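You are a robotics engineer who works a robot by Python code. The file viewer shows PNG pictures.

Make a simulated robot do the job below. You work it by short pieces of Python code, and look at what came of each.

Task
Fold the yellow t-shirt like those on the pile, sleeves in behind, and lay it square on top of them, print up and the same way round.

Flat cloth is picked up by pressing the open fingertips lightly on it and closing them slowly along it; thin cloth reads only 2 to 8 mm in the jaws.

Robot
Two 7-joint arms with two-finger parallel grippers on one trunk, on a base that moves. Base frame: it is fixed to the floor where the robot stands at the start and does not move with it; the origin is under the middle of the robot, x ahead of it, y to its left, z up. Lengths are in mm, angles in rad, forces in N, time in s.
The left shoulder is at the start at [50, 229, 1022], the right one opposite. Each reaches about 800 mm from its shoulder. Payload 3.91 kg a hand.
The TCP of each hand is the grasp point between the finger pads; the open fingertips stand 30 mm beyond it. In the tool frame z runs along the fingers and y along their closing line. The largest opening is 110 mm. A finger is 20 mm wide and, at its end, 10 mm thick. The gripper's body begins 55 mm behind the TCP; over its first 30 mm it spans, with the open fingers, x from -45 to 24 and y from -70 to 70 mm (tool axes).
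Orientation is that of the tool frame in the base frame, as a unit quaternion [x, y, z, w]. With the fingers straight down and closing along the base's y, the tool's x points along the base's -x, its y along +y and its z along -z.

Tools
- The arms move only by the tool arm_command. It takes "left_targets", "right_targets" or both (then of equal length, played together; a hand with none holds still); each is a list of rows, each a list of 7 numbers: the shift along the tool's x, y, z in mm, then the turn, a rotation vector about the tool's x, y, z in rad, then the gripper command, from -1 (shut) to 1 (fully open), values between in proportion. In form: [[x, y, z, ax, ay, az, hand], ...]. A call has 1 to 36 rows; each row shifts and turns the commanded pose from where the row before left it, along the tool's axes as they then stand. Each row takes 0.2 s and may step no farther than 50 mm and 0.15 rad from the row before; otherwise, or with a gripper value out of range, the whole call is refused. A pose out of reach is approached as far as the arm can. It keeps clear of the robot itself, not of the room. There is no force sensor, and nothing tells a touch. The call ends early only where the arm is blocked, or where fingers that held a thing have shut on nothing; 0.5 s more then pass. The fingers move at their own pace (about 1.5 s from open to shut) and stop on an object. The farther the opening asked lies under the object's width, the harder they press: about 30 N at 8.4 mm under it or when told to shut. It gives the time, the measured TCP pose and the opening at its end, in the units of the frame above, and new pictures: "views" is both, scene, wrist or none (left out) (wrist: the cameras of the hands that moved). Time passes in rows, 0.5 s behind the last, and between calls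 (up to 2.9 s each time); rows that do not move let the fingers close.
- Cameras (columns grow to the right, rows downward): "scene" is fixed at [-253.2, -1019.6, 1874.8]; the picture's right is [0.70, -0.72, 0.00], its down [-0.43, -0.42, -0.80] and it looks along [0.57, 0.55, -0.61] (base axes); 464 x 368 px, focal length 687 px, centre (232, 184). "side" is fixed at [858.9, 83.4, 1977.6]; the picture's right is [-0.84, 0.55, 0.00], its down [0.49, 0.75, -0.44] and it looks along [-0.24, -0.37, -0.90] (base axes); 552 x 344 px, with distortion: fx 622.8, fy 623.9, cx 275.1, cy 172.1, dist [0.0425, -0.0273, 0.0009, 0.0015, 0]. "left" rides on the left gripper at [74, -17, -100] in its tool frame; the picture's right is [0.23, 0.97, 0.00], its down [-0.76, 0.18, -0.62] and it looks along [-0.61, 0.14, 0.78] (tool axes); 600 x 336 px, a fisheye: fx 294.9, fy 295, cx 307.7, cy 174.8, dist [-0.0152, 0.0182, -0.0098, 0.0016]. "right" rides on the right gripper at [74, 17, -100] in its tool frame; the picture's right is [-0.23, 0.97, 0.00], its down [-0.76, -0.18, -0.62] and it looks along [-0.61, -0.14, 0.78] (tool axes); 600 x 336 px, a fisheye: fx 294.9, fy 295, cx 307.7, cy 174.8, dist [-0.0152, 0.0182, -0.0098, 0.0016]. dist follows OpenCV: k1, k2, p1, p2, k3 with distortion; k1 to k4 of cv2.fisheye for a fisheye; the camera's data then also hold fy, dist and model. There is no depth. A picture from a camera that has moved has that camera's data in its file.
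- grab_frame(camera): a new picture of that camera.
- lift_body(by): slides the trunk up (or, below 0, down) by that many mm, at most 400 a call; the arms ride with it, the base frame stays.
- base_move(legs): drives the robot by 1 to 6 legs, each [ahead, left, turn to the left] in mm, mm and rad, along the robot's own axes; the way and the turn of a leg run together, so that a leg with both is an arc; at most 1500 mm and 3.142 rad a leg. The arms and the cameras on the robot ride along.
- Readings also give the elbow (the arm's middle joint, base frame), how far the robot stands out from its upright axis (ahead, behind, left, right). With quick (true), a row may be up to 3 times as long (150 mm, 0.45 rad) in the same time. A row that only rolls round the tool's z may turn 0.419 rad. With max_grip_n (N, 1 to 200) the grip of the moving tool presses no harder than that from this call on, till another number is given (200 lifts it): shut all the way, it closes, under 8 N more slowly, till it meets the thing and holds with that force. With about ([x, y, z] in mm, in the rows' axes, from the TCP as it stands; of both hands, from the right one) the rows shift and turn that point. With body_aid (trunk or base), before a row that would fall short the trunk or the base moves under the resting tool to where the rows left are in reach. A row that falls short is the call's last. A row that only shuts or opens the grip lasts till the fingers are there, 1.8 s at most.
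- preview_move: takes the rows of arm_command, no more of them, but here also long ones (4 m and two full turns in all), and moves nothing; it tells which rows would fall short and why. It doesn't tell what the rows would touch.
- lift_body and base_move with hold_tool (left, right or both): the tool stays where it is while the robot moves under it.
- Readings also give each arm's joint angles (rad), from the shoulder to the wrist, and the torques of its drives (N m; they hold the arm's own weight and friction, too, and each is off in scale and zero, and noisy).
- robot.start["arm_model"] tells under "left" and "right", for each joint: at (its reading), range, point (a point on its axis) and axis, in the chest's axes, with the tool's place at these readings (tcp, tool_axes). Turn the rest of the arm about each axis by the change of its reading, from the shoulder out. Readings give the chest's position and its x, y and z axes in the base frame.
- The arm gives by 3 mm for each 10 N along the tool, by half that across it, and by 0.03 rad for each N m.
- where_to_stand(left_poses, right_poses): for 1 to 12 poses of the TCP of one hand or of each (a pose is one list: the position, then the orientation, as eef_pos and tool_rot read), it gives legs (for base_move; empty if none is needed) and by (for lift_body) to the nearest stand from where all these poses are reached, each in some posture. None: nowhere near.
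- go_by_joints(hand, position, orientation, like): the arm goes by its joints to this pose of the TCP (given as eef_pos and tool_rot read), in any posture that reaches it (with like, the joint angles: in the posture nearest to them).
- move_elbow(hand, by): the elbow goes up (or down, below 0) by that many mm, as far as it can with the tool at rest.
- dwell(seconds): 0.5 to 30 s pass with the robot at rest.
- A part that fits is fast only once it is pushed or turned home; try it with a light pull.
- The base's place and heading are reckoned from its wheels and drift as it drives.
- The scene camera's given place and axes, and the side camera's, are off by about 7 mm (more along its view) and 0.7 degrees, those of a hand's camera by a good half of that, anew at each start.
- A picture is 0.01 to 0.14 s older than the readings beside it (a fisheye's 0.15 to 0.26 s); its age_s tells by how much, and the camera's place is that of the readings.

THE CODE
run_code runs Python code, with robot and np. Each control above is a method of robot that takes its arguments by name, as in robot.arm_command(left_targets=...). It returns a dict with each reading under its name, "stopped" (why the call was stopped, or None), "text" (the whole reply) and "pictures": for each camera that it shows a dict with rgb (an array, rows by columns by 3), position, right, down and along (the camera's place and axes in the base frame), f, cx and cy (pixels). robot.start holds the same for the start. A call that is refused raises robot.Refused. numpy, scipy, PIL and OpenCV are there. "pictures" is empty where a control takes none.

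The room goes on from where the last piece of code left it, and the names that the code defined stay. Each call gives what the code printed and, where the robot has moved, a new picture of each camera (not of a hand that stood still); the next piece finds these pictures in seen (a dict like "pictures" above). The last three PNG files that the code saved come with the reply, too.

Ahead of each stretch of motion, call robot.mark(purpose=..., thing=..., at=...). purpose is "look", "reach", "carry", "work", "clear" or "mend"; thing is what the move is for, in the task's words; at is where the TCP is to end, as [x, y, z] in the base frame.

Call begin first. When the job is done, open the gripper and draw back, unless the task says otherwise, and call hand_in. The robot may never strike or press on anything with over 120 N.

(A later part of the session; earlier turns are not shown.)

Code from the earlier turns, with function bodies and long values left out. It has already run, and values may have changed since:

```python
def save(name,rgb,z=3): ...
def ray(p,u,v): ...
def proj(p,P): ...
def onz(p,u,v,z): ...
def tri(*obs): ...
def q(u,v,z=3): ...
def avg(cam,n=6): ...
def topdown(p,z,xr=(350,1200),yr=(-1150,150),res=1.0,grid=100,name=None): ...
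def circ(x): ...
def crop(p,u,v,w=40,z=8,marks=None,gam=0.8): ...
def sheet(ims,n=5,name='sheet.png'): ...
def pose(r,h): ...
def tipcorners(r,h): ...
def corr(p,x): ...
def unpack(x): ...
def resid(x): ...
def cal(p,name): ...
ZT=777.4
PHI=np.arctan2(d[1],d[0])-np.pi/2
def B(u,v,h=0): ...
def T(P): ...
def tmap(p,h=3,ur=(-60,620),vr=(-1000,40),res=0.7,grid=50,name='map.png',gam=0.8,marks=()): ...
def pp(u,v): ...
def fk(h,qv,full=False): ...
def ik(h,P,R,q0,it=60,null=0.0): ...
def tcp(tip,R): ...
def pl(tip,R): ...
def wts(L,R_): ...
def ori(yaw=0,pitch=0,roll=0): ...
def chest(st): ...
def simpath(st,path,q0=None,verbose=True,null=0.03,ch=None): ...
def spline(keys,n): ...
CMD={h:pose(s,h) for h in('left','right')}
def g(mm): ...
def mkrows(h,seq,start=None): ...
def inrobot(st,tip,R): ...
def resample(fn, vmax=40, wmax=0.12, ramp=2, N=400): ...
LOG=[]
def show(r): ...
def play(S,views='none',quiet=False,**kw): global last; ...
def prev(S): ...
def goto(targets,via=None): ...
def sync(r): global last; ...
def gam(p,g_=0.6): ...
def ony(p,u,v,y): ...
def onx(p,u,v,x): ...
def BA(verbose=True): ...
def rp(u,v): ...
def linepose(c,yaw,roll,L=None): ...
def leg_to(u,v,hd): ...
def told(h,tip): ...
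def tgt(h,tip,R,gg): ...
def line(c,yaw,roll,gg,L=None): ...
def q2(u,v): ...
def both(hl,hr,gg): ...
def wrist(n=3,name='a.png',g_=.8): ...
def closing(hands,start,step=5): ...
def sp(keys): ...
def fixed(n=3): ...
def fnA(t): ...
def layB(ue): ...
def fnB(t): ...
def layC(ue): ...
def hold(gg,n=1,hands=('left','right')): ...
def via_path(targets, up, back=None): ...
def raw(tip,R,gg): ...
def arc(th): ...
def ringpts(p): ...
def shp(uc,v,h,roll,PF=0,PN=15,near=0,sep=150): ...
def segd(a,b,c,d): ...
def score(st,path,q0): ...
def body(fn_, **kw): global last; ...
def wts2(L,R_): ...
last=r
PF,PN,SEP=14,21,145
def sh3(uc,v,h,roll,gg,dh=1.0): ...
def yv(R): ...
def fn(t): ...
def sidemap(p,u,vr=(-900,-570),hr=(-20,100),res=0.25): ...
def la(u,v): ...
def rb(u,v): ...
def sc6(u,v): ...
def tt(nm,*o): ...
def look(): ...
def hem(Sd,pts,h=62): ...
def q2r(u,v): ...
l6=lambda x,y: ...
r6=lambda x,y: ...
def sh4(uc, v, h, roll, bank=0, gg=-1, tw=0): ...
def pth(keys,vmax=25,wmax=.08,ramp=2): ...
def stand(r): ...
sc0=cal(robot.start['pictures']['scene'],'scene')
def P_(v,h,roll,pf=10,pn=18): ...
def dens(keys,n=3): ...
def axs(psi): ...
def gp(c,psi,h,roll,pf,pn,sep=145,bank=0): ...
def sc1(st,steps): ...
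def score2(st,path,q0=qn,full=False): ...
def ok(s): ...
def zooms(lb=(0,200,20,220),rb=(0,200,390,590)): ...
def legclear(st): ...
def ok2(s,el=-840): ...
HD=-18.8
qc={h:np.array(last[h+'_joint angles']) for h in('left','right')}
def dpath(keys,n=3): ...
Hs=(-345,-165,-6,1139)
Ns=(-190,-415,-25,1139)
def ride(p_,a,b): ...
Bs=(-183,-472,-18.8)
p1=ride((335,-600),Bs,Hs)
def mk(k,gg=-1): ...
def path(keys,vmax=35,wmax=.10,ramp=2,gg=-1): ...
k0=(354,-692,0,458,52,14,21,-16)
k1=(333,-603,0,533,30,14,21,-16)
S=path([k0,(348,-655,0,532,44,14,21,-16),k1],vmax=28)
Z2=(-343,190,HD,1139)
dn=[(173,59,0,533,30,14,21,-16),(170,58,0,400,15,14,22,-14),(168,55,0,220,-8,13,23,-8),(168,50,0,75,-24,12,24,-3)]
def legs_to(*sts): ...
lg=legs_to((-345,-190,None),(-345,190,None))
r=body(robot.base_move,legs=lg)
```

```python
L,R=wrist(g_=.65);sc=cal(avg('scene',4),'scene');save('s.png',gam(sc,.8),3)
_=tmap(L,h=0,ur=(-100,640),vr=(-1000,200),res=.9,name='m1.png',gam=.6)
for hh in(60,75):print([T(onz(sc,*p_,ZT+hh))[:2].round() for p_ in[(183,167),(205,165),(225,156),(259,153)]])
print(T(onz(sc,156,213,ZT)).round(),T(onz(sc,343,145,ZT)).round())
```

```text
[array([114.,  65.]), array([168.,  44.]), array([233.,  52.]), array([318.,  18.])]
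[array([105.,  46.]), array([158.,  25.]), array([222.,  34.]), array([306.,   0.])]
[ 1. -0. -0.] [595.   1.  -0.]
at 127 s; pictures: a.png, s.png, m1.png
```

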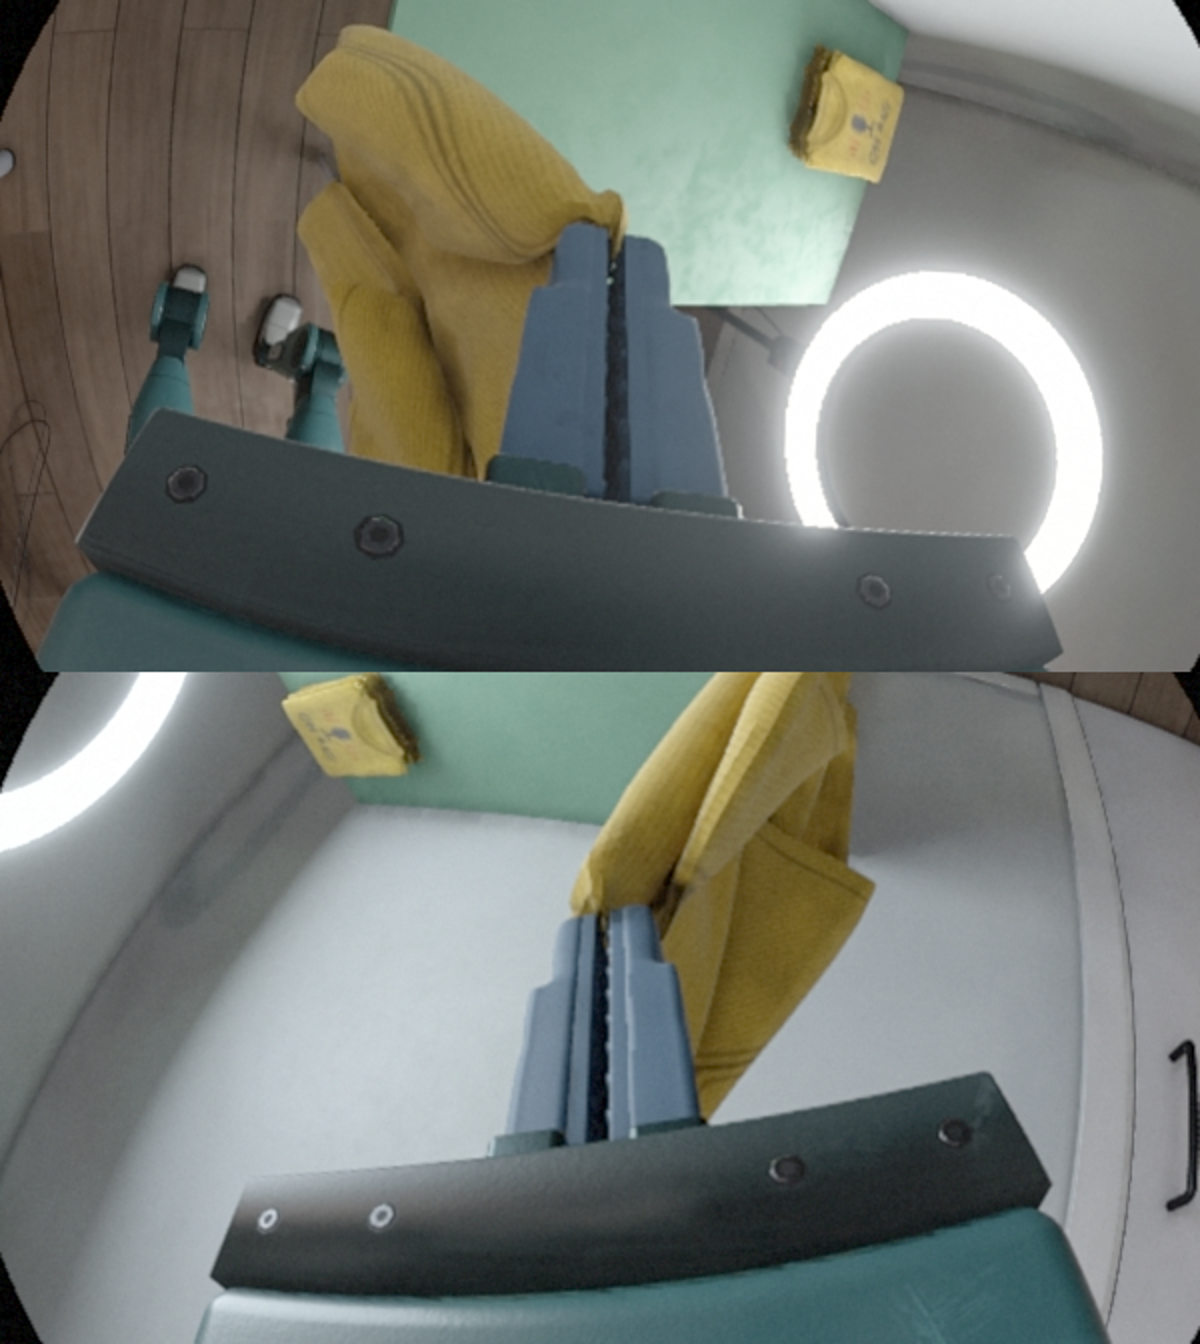

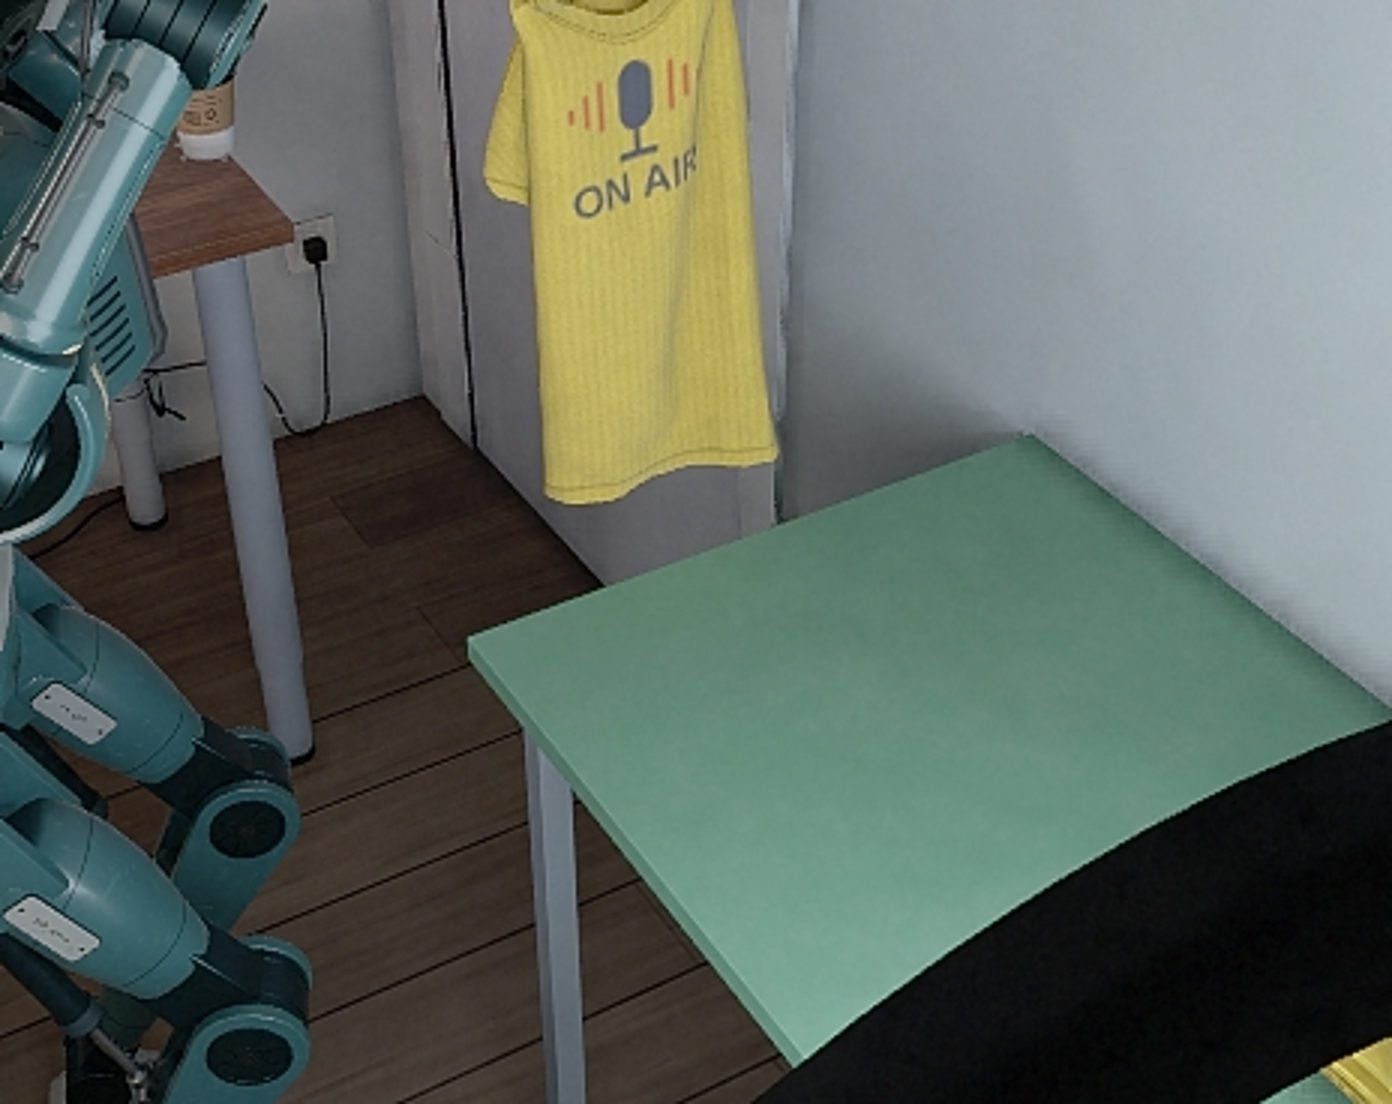

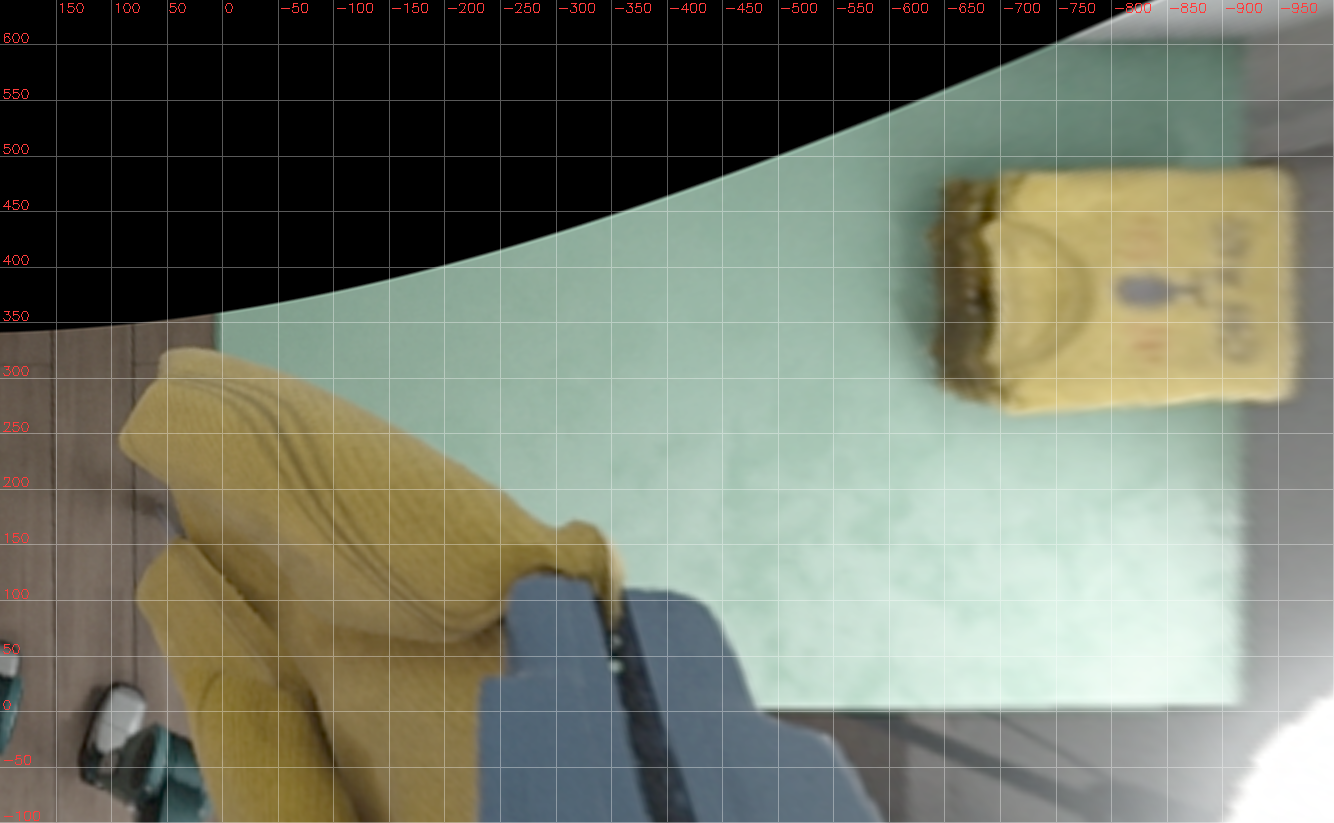

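```python
k0=(177.3,51.7,0.3,533.5,30,14,21,-16)
k2=(160,48,-2,58,-18,12,24,-3)
S=path([k0,(174,68,0,440,20,14,22,-15),(166,64,-1,230,-2,13,23,-10),k2],vmax=44,wmax=.11)
t_=prev(S);print(len(S),t_)
if 'every row' in t_:
    r=play(S)
    L,R=wrist(g_=.65);sc=cal(avg('scene',4),'scene');save('s.png',gam(sc,.8),3)
```

```text
13 every row is in reach
left tip [232.   45.1  59.4] err [-0.6 -0.3 -0.1] 0.004 gap 2.1 q [ 1.63 -0.12 -2.17  0.83 -1.42  1.38  1.18] tq [15.82, -0.48, 3.74, -3.55, -0.2, -0.01, -0.03] el [ 54. 231. 370.]
right tip [87.7 49.  56.8] err [ 0.1 -1.5  0.2] 0.005 gap 2.4 q [ 1.74  0.39 -2.14  1.93 -2.09  0.66 -1.52] tq [11.81, 0.33, 6.6, -1.0, -0.25, -0.34, 0.08] el [-119. -243.  400.]
t 130.1 stopped None chest [293.1, 292.4, 1139.6]
at 131 s; pictures: scene, right, left, side, a.png, s.png
```

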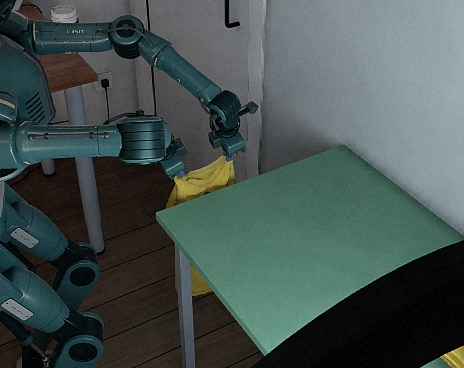

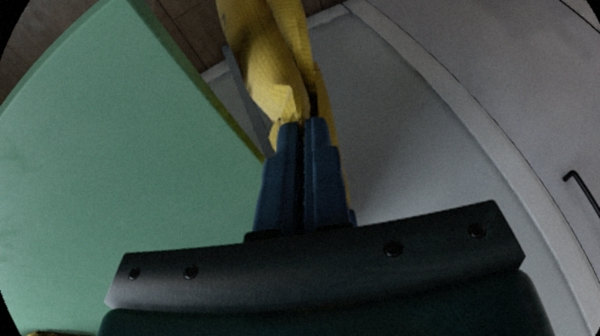

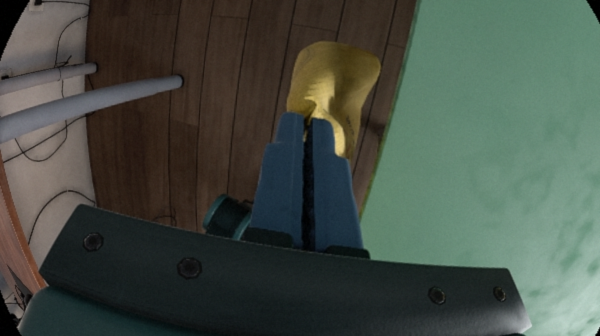

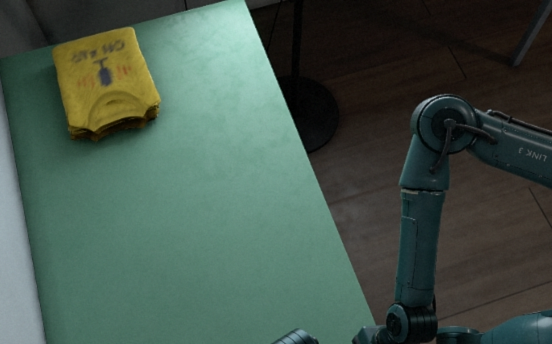

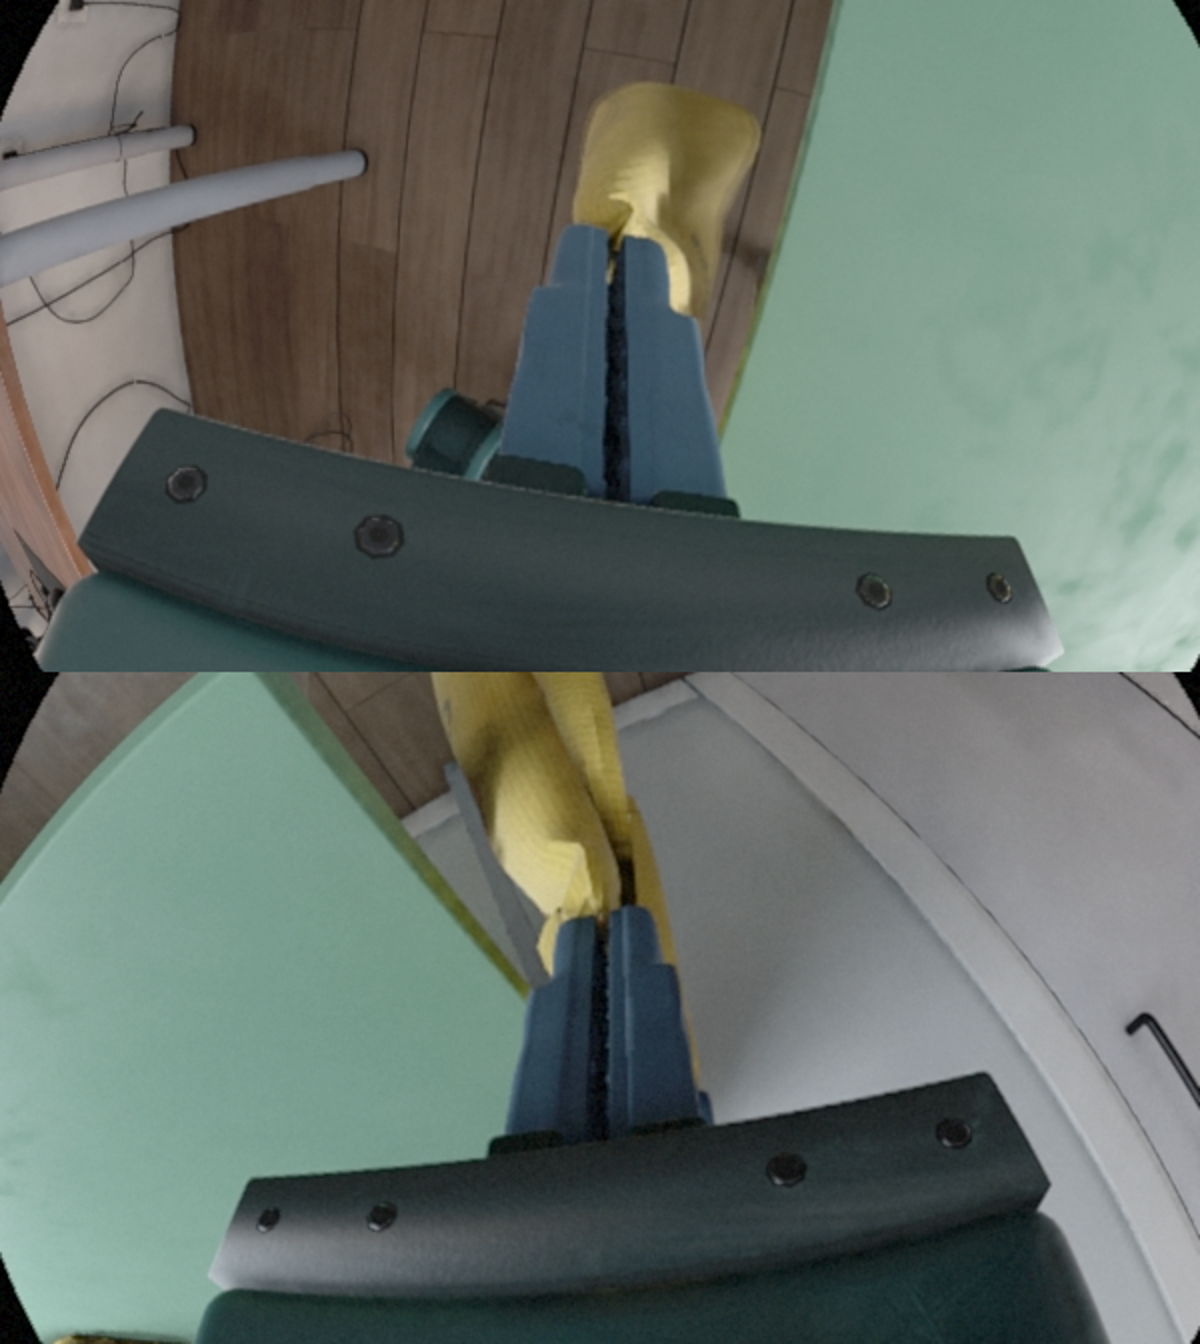

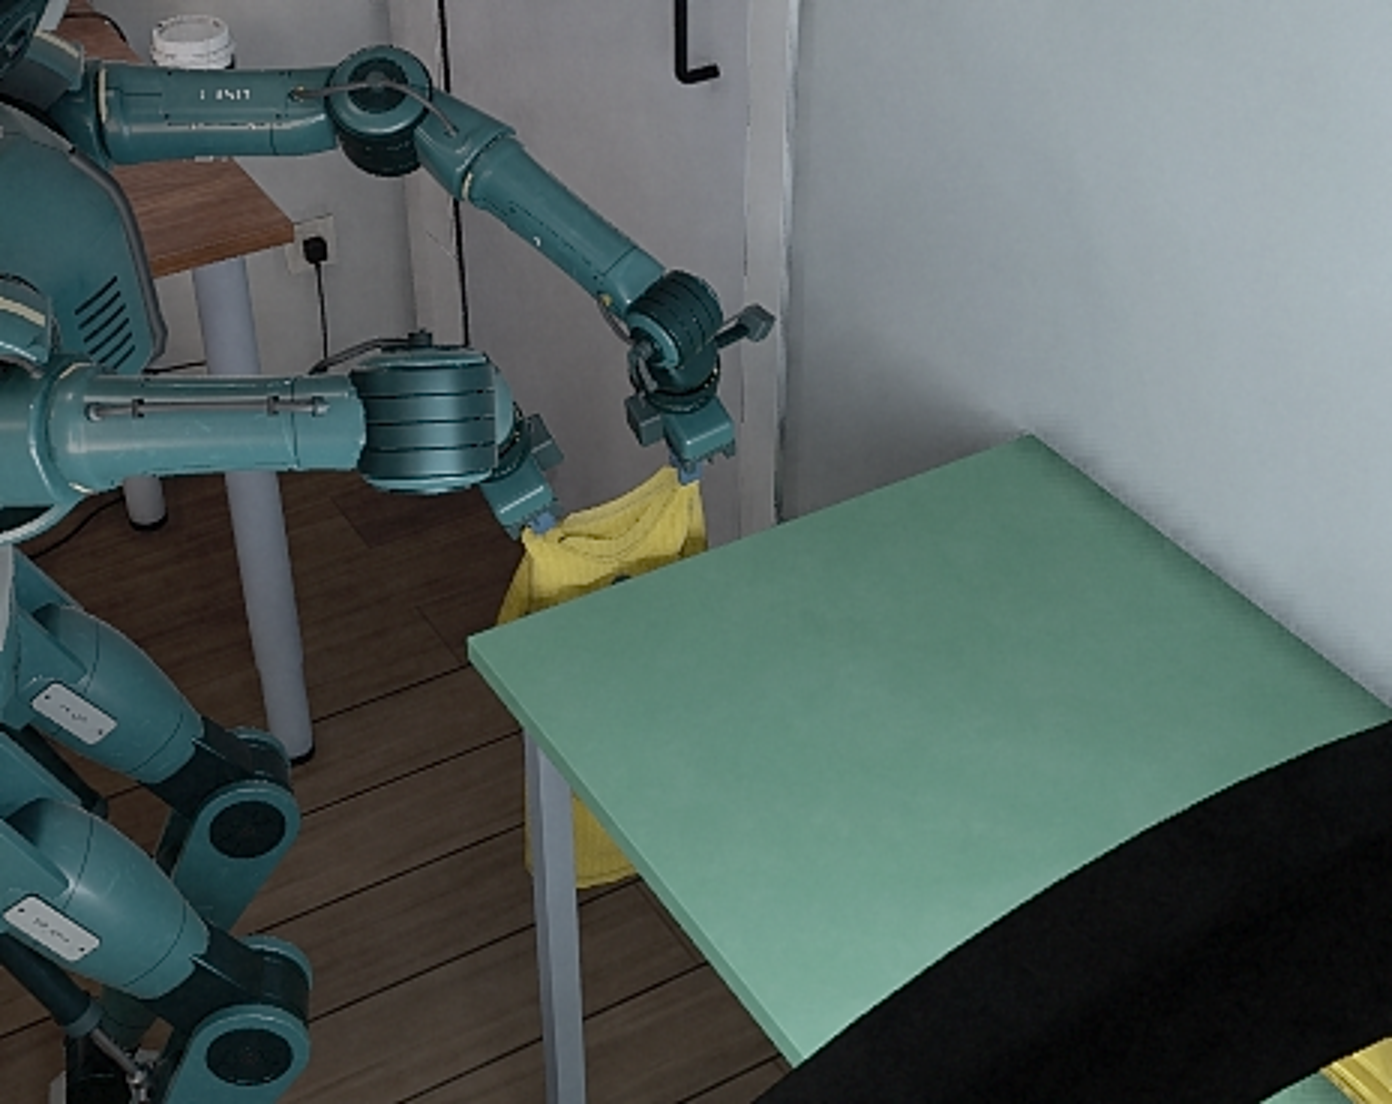

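```python
robot.mark(purpose='mend',thing='yellow t-shirt',at=[float(x) for x in B(235,-260,88)])
r=body(robot.base_move,legs=legs_to((-333,-130,None)));print(stand(r))
L,R=wrist(g_=.65);a,b=fixed()
```

```text
left tip [ 236.7 -255.    59.4] err [-0.8 -0.4  0.1] 0.005 gap 2.1 q [ 1.63 -0.13 -2.17  0.83 -1.42  1.38  1.18] tq [16.16, -0.48, 3.51, -3.06, -0.11, -0.18, 0.09] el [ 60. -69. 370.]
right tip [  93.2 -250.5   57.2] err [ 0.6 -1.1  0.8] 0.004 gap 2.4 q [ 1.74  0.38 -2.14  1.93 -2.09  0.66 -1.52] tq [11.95, 0.35, 5.89, -0.93, -0.23, -0.11, 0.05] el [-114. -542.  400.]
t 134.6 stopped None chest [218.5, 2.0, 1139.4]
(-333, -121, np.float64(-18.5), 1139)
at 136 s; pictures: scene, right, left, side, a.png, side.png, scene.png
```

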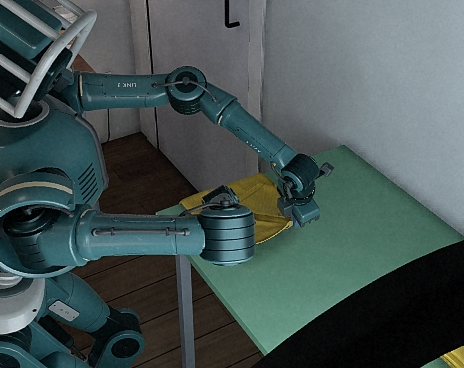

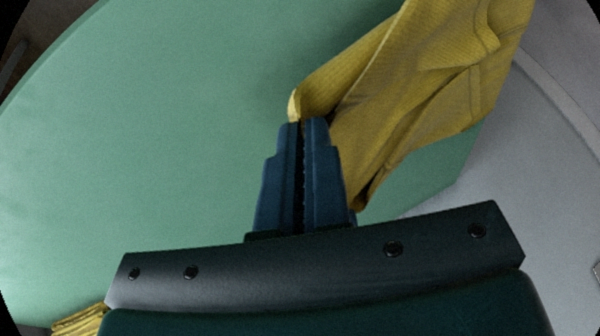

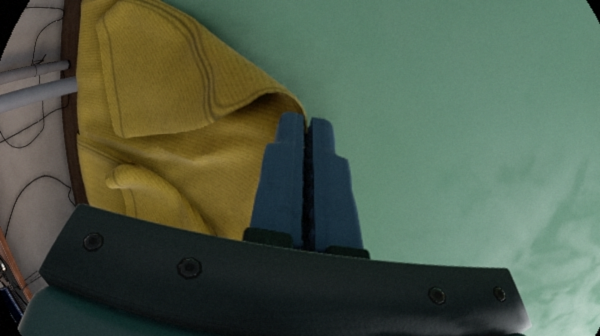

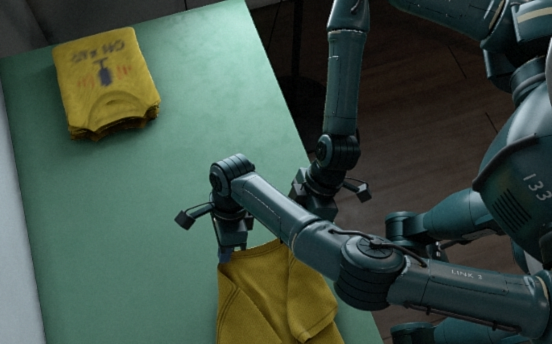

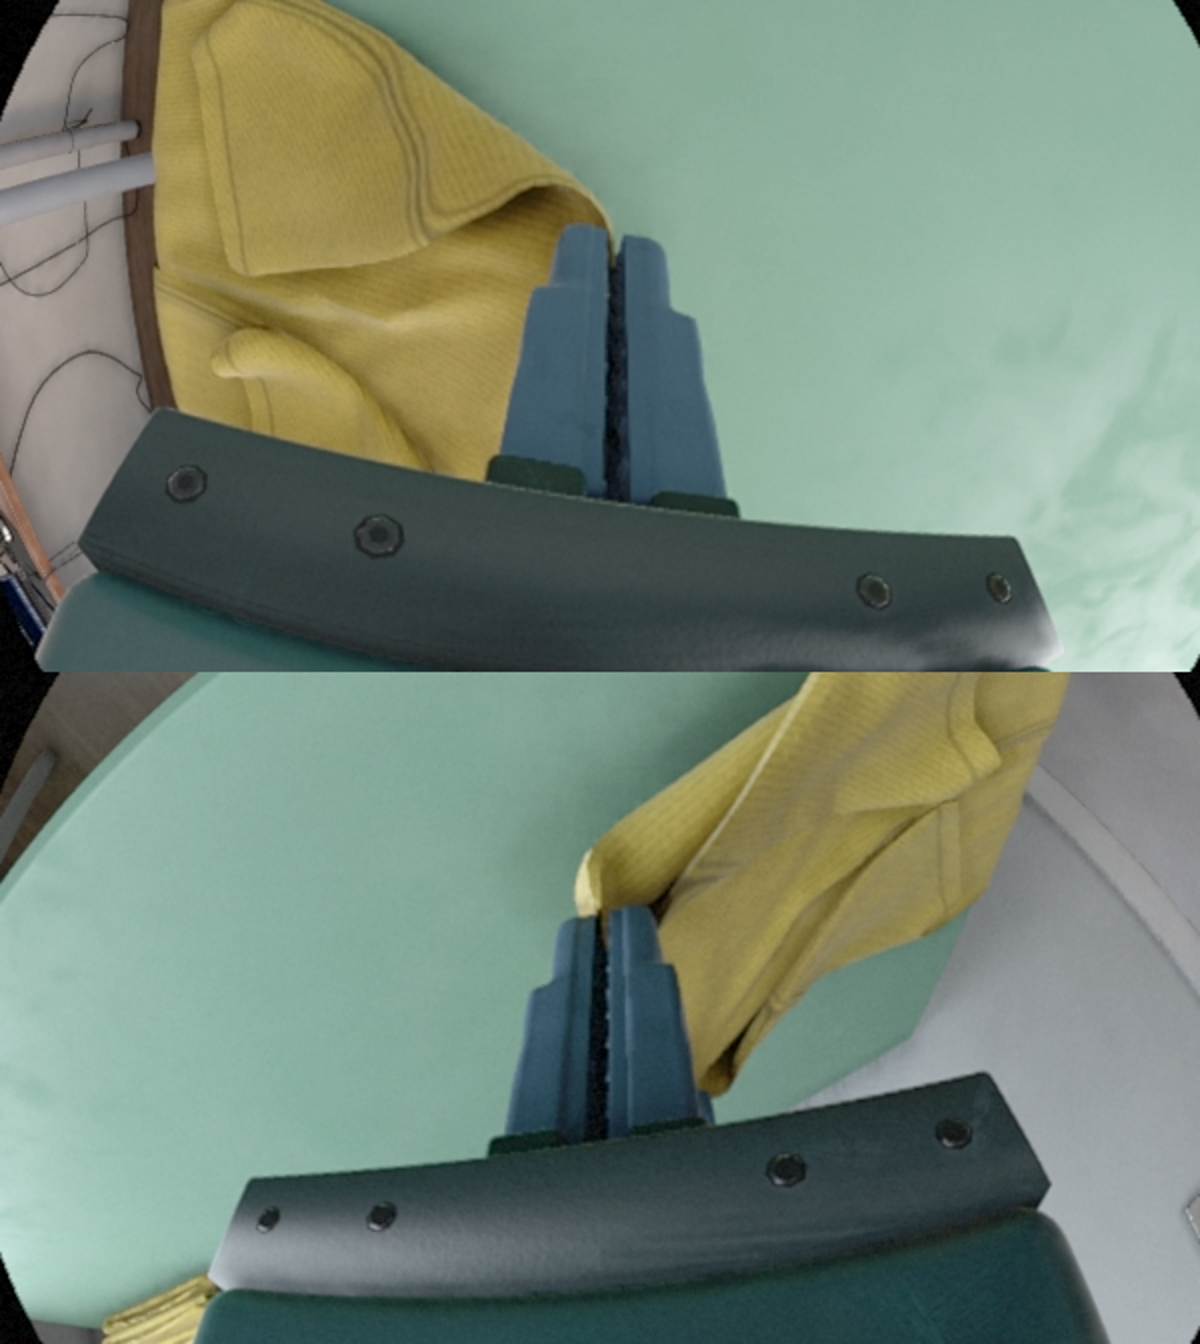

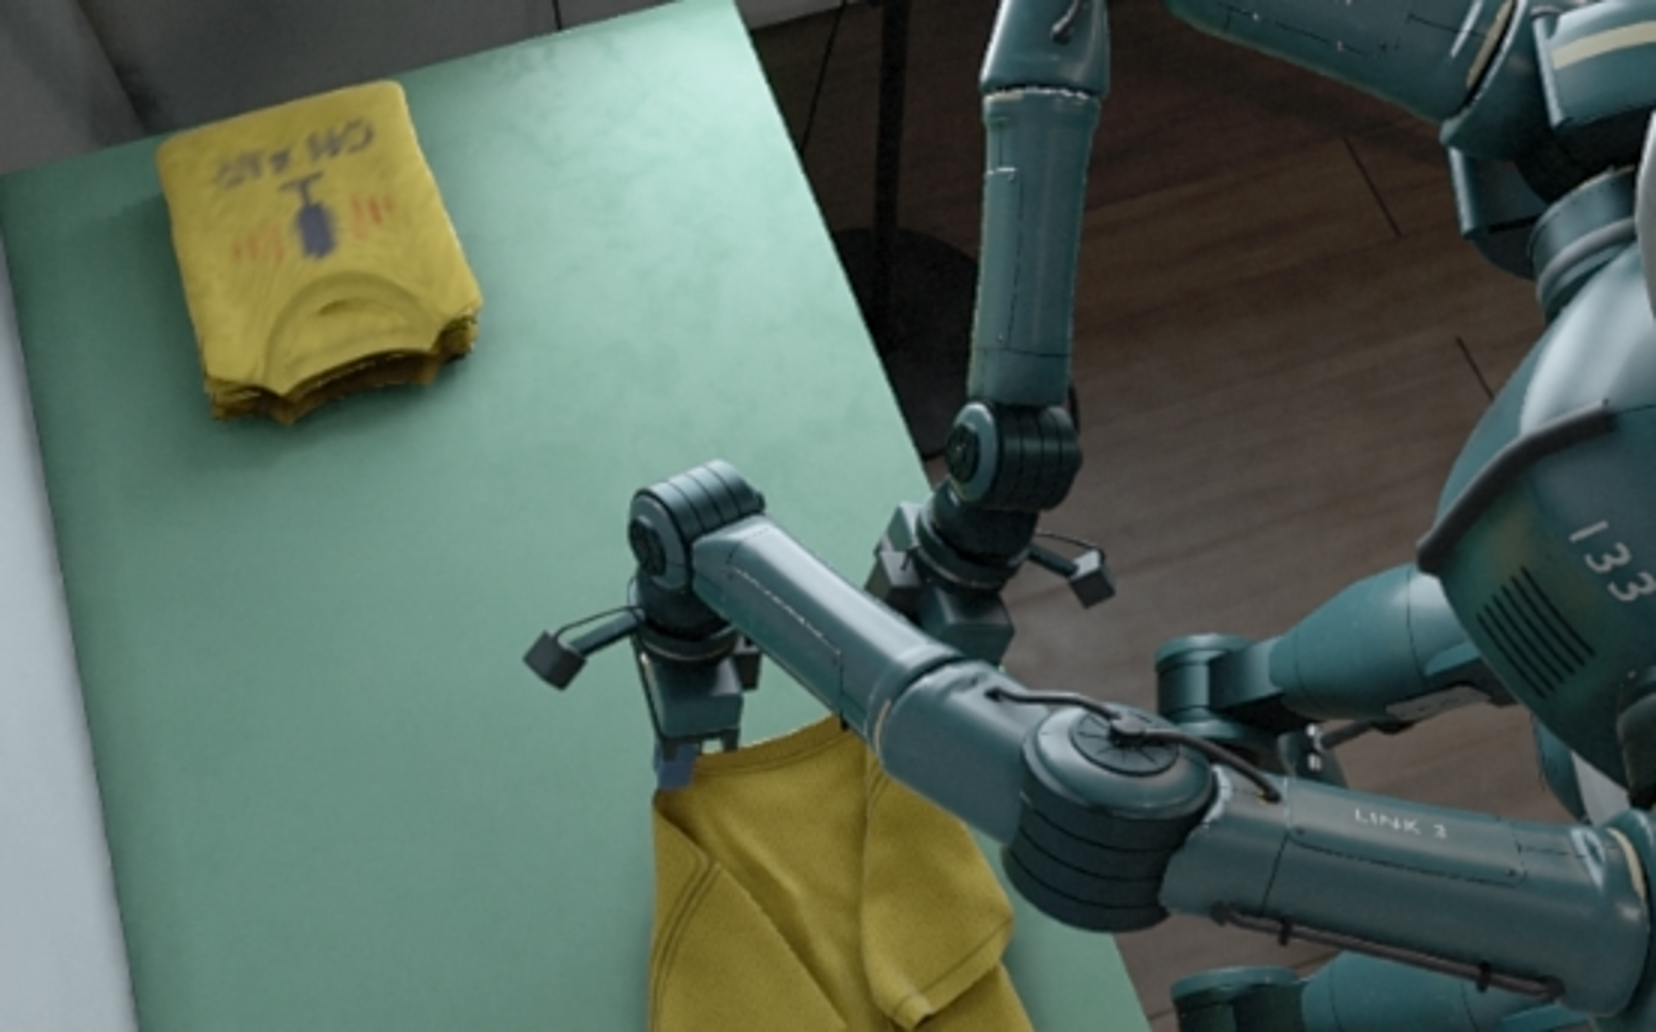

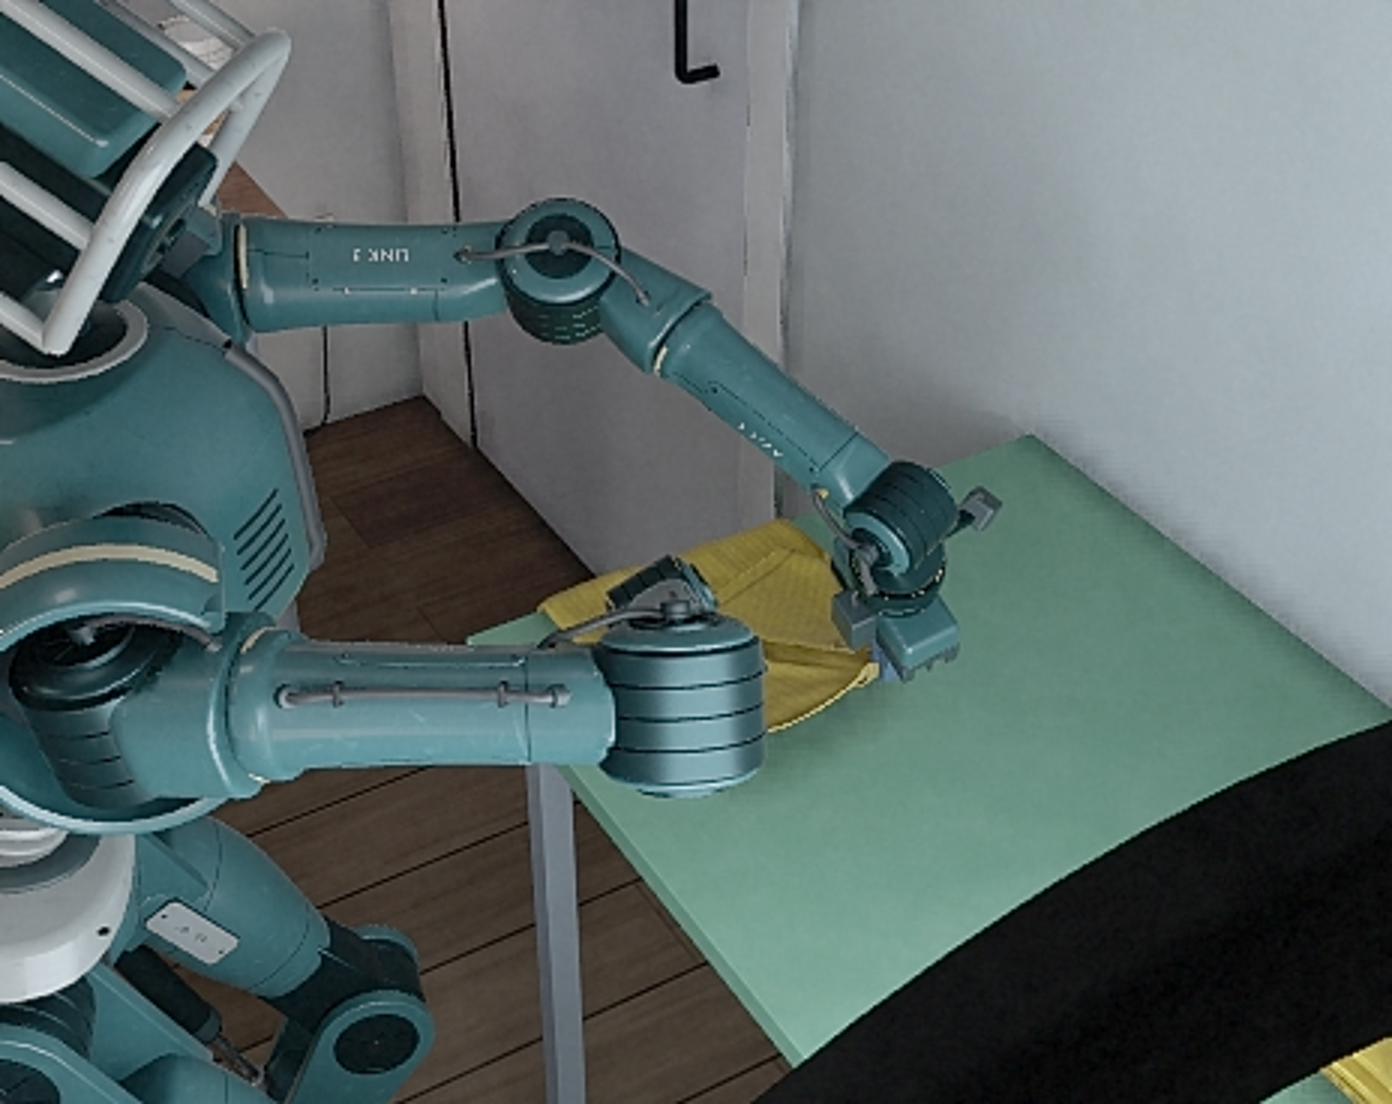

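```python
def curk():
    (pl,Rl),(pr,Rr)=CMD['left'],CMD['right'];a=T(pl+30*Rl[:,2]);b=T(pr+30*Rr[:,2]);d=a-b
    return (a+b)[0]/2,(a+b)[1]/2,np.degrees(np.arctan2(d[1],d[0])),(a+b)[2]/2
k0=(*curk(),-18,12,24,-3);print(np.round(k0,1))
robot.mark(purpose='mend',thing='yellow t-shirt',at=[float(x) for x in B(365,-505,42)])
k1=(k0[0]+4,k0[1]-18,6,42,-18,12,24,-1)
S=path([k0,k1],vmax=20,wmax=.07);t_=prev(S);print(len(S),t_)
if 'every row' in t_:
    play(S,quiet=True)
    c=T(np.array(last['chest position']))
    r=body(robot.base_move,legs=legs_to((c[0]+292-k1[0],c[1]-492-k1[1],None)));print(stand(r))
    L,R=wrist(g_=.65);a,b=fixed()
```

```text
[ 165.  -252.    -2.    57.8  -18.    12.    24.    -3. ]
4 every row is in reach
left tip [ 358.3 -483.7   42.6] err [-0.6 -0.8 -0.1] 0.004 gap 2.1 q [ 1.52 -0.21 -2.11  0.58 -1.46  1.45  1.2 ] tq [16.35, -0.71, 2.42, -3.2, -0.12, -0.13, 0.12] el [ 162. -314.  336.]
right tip [ 216.  -500.    42.2] err [ 1.4 -2.   0.5] 0.005 gap 2.4 q [ 1.72  0.46 -2.18  1.87 -1.93  0.55 -1.89] tq [11.99, -0.14, 5.94, -0.64, -0.17, -0.3, 0.06] el [ -10. -781.  393.]
t 139.4 stopped None chest [273.5, -242.1, 1139.1]
(-215, -342, np.float64(-18.5), 1139)
at 139 s; pictures: scene, right, left, side, a.png, side.png, scene.png
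```

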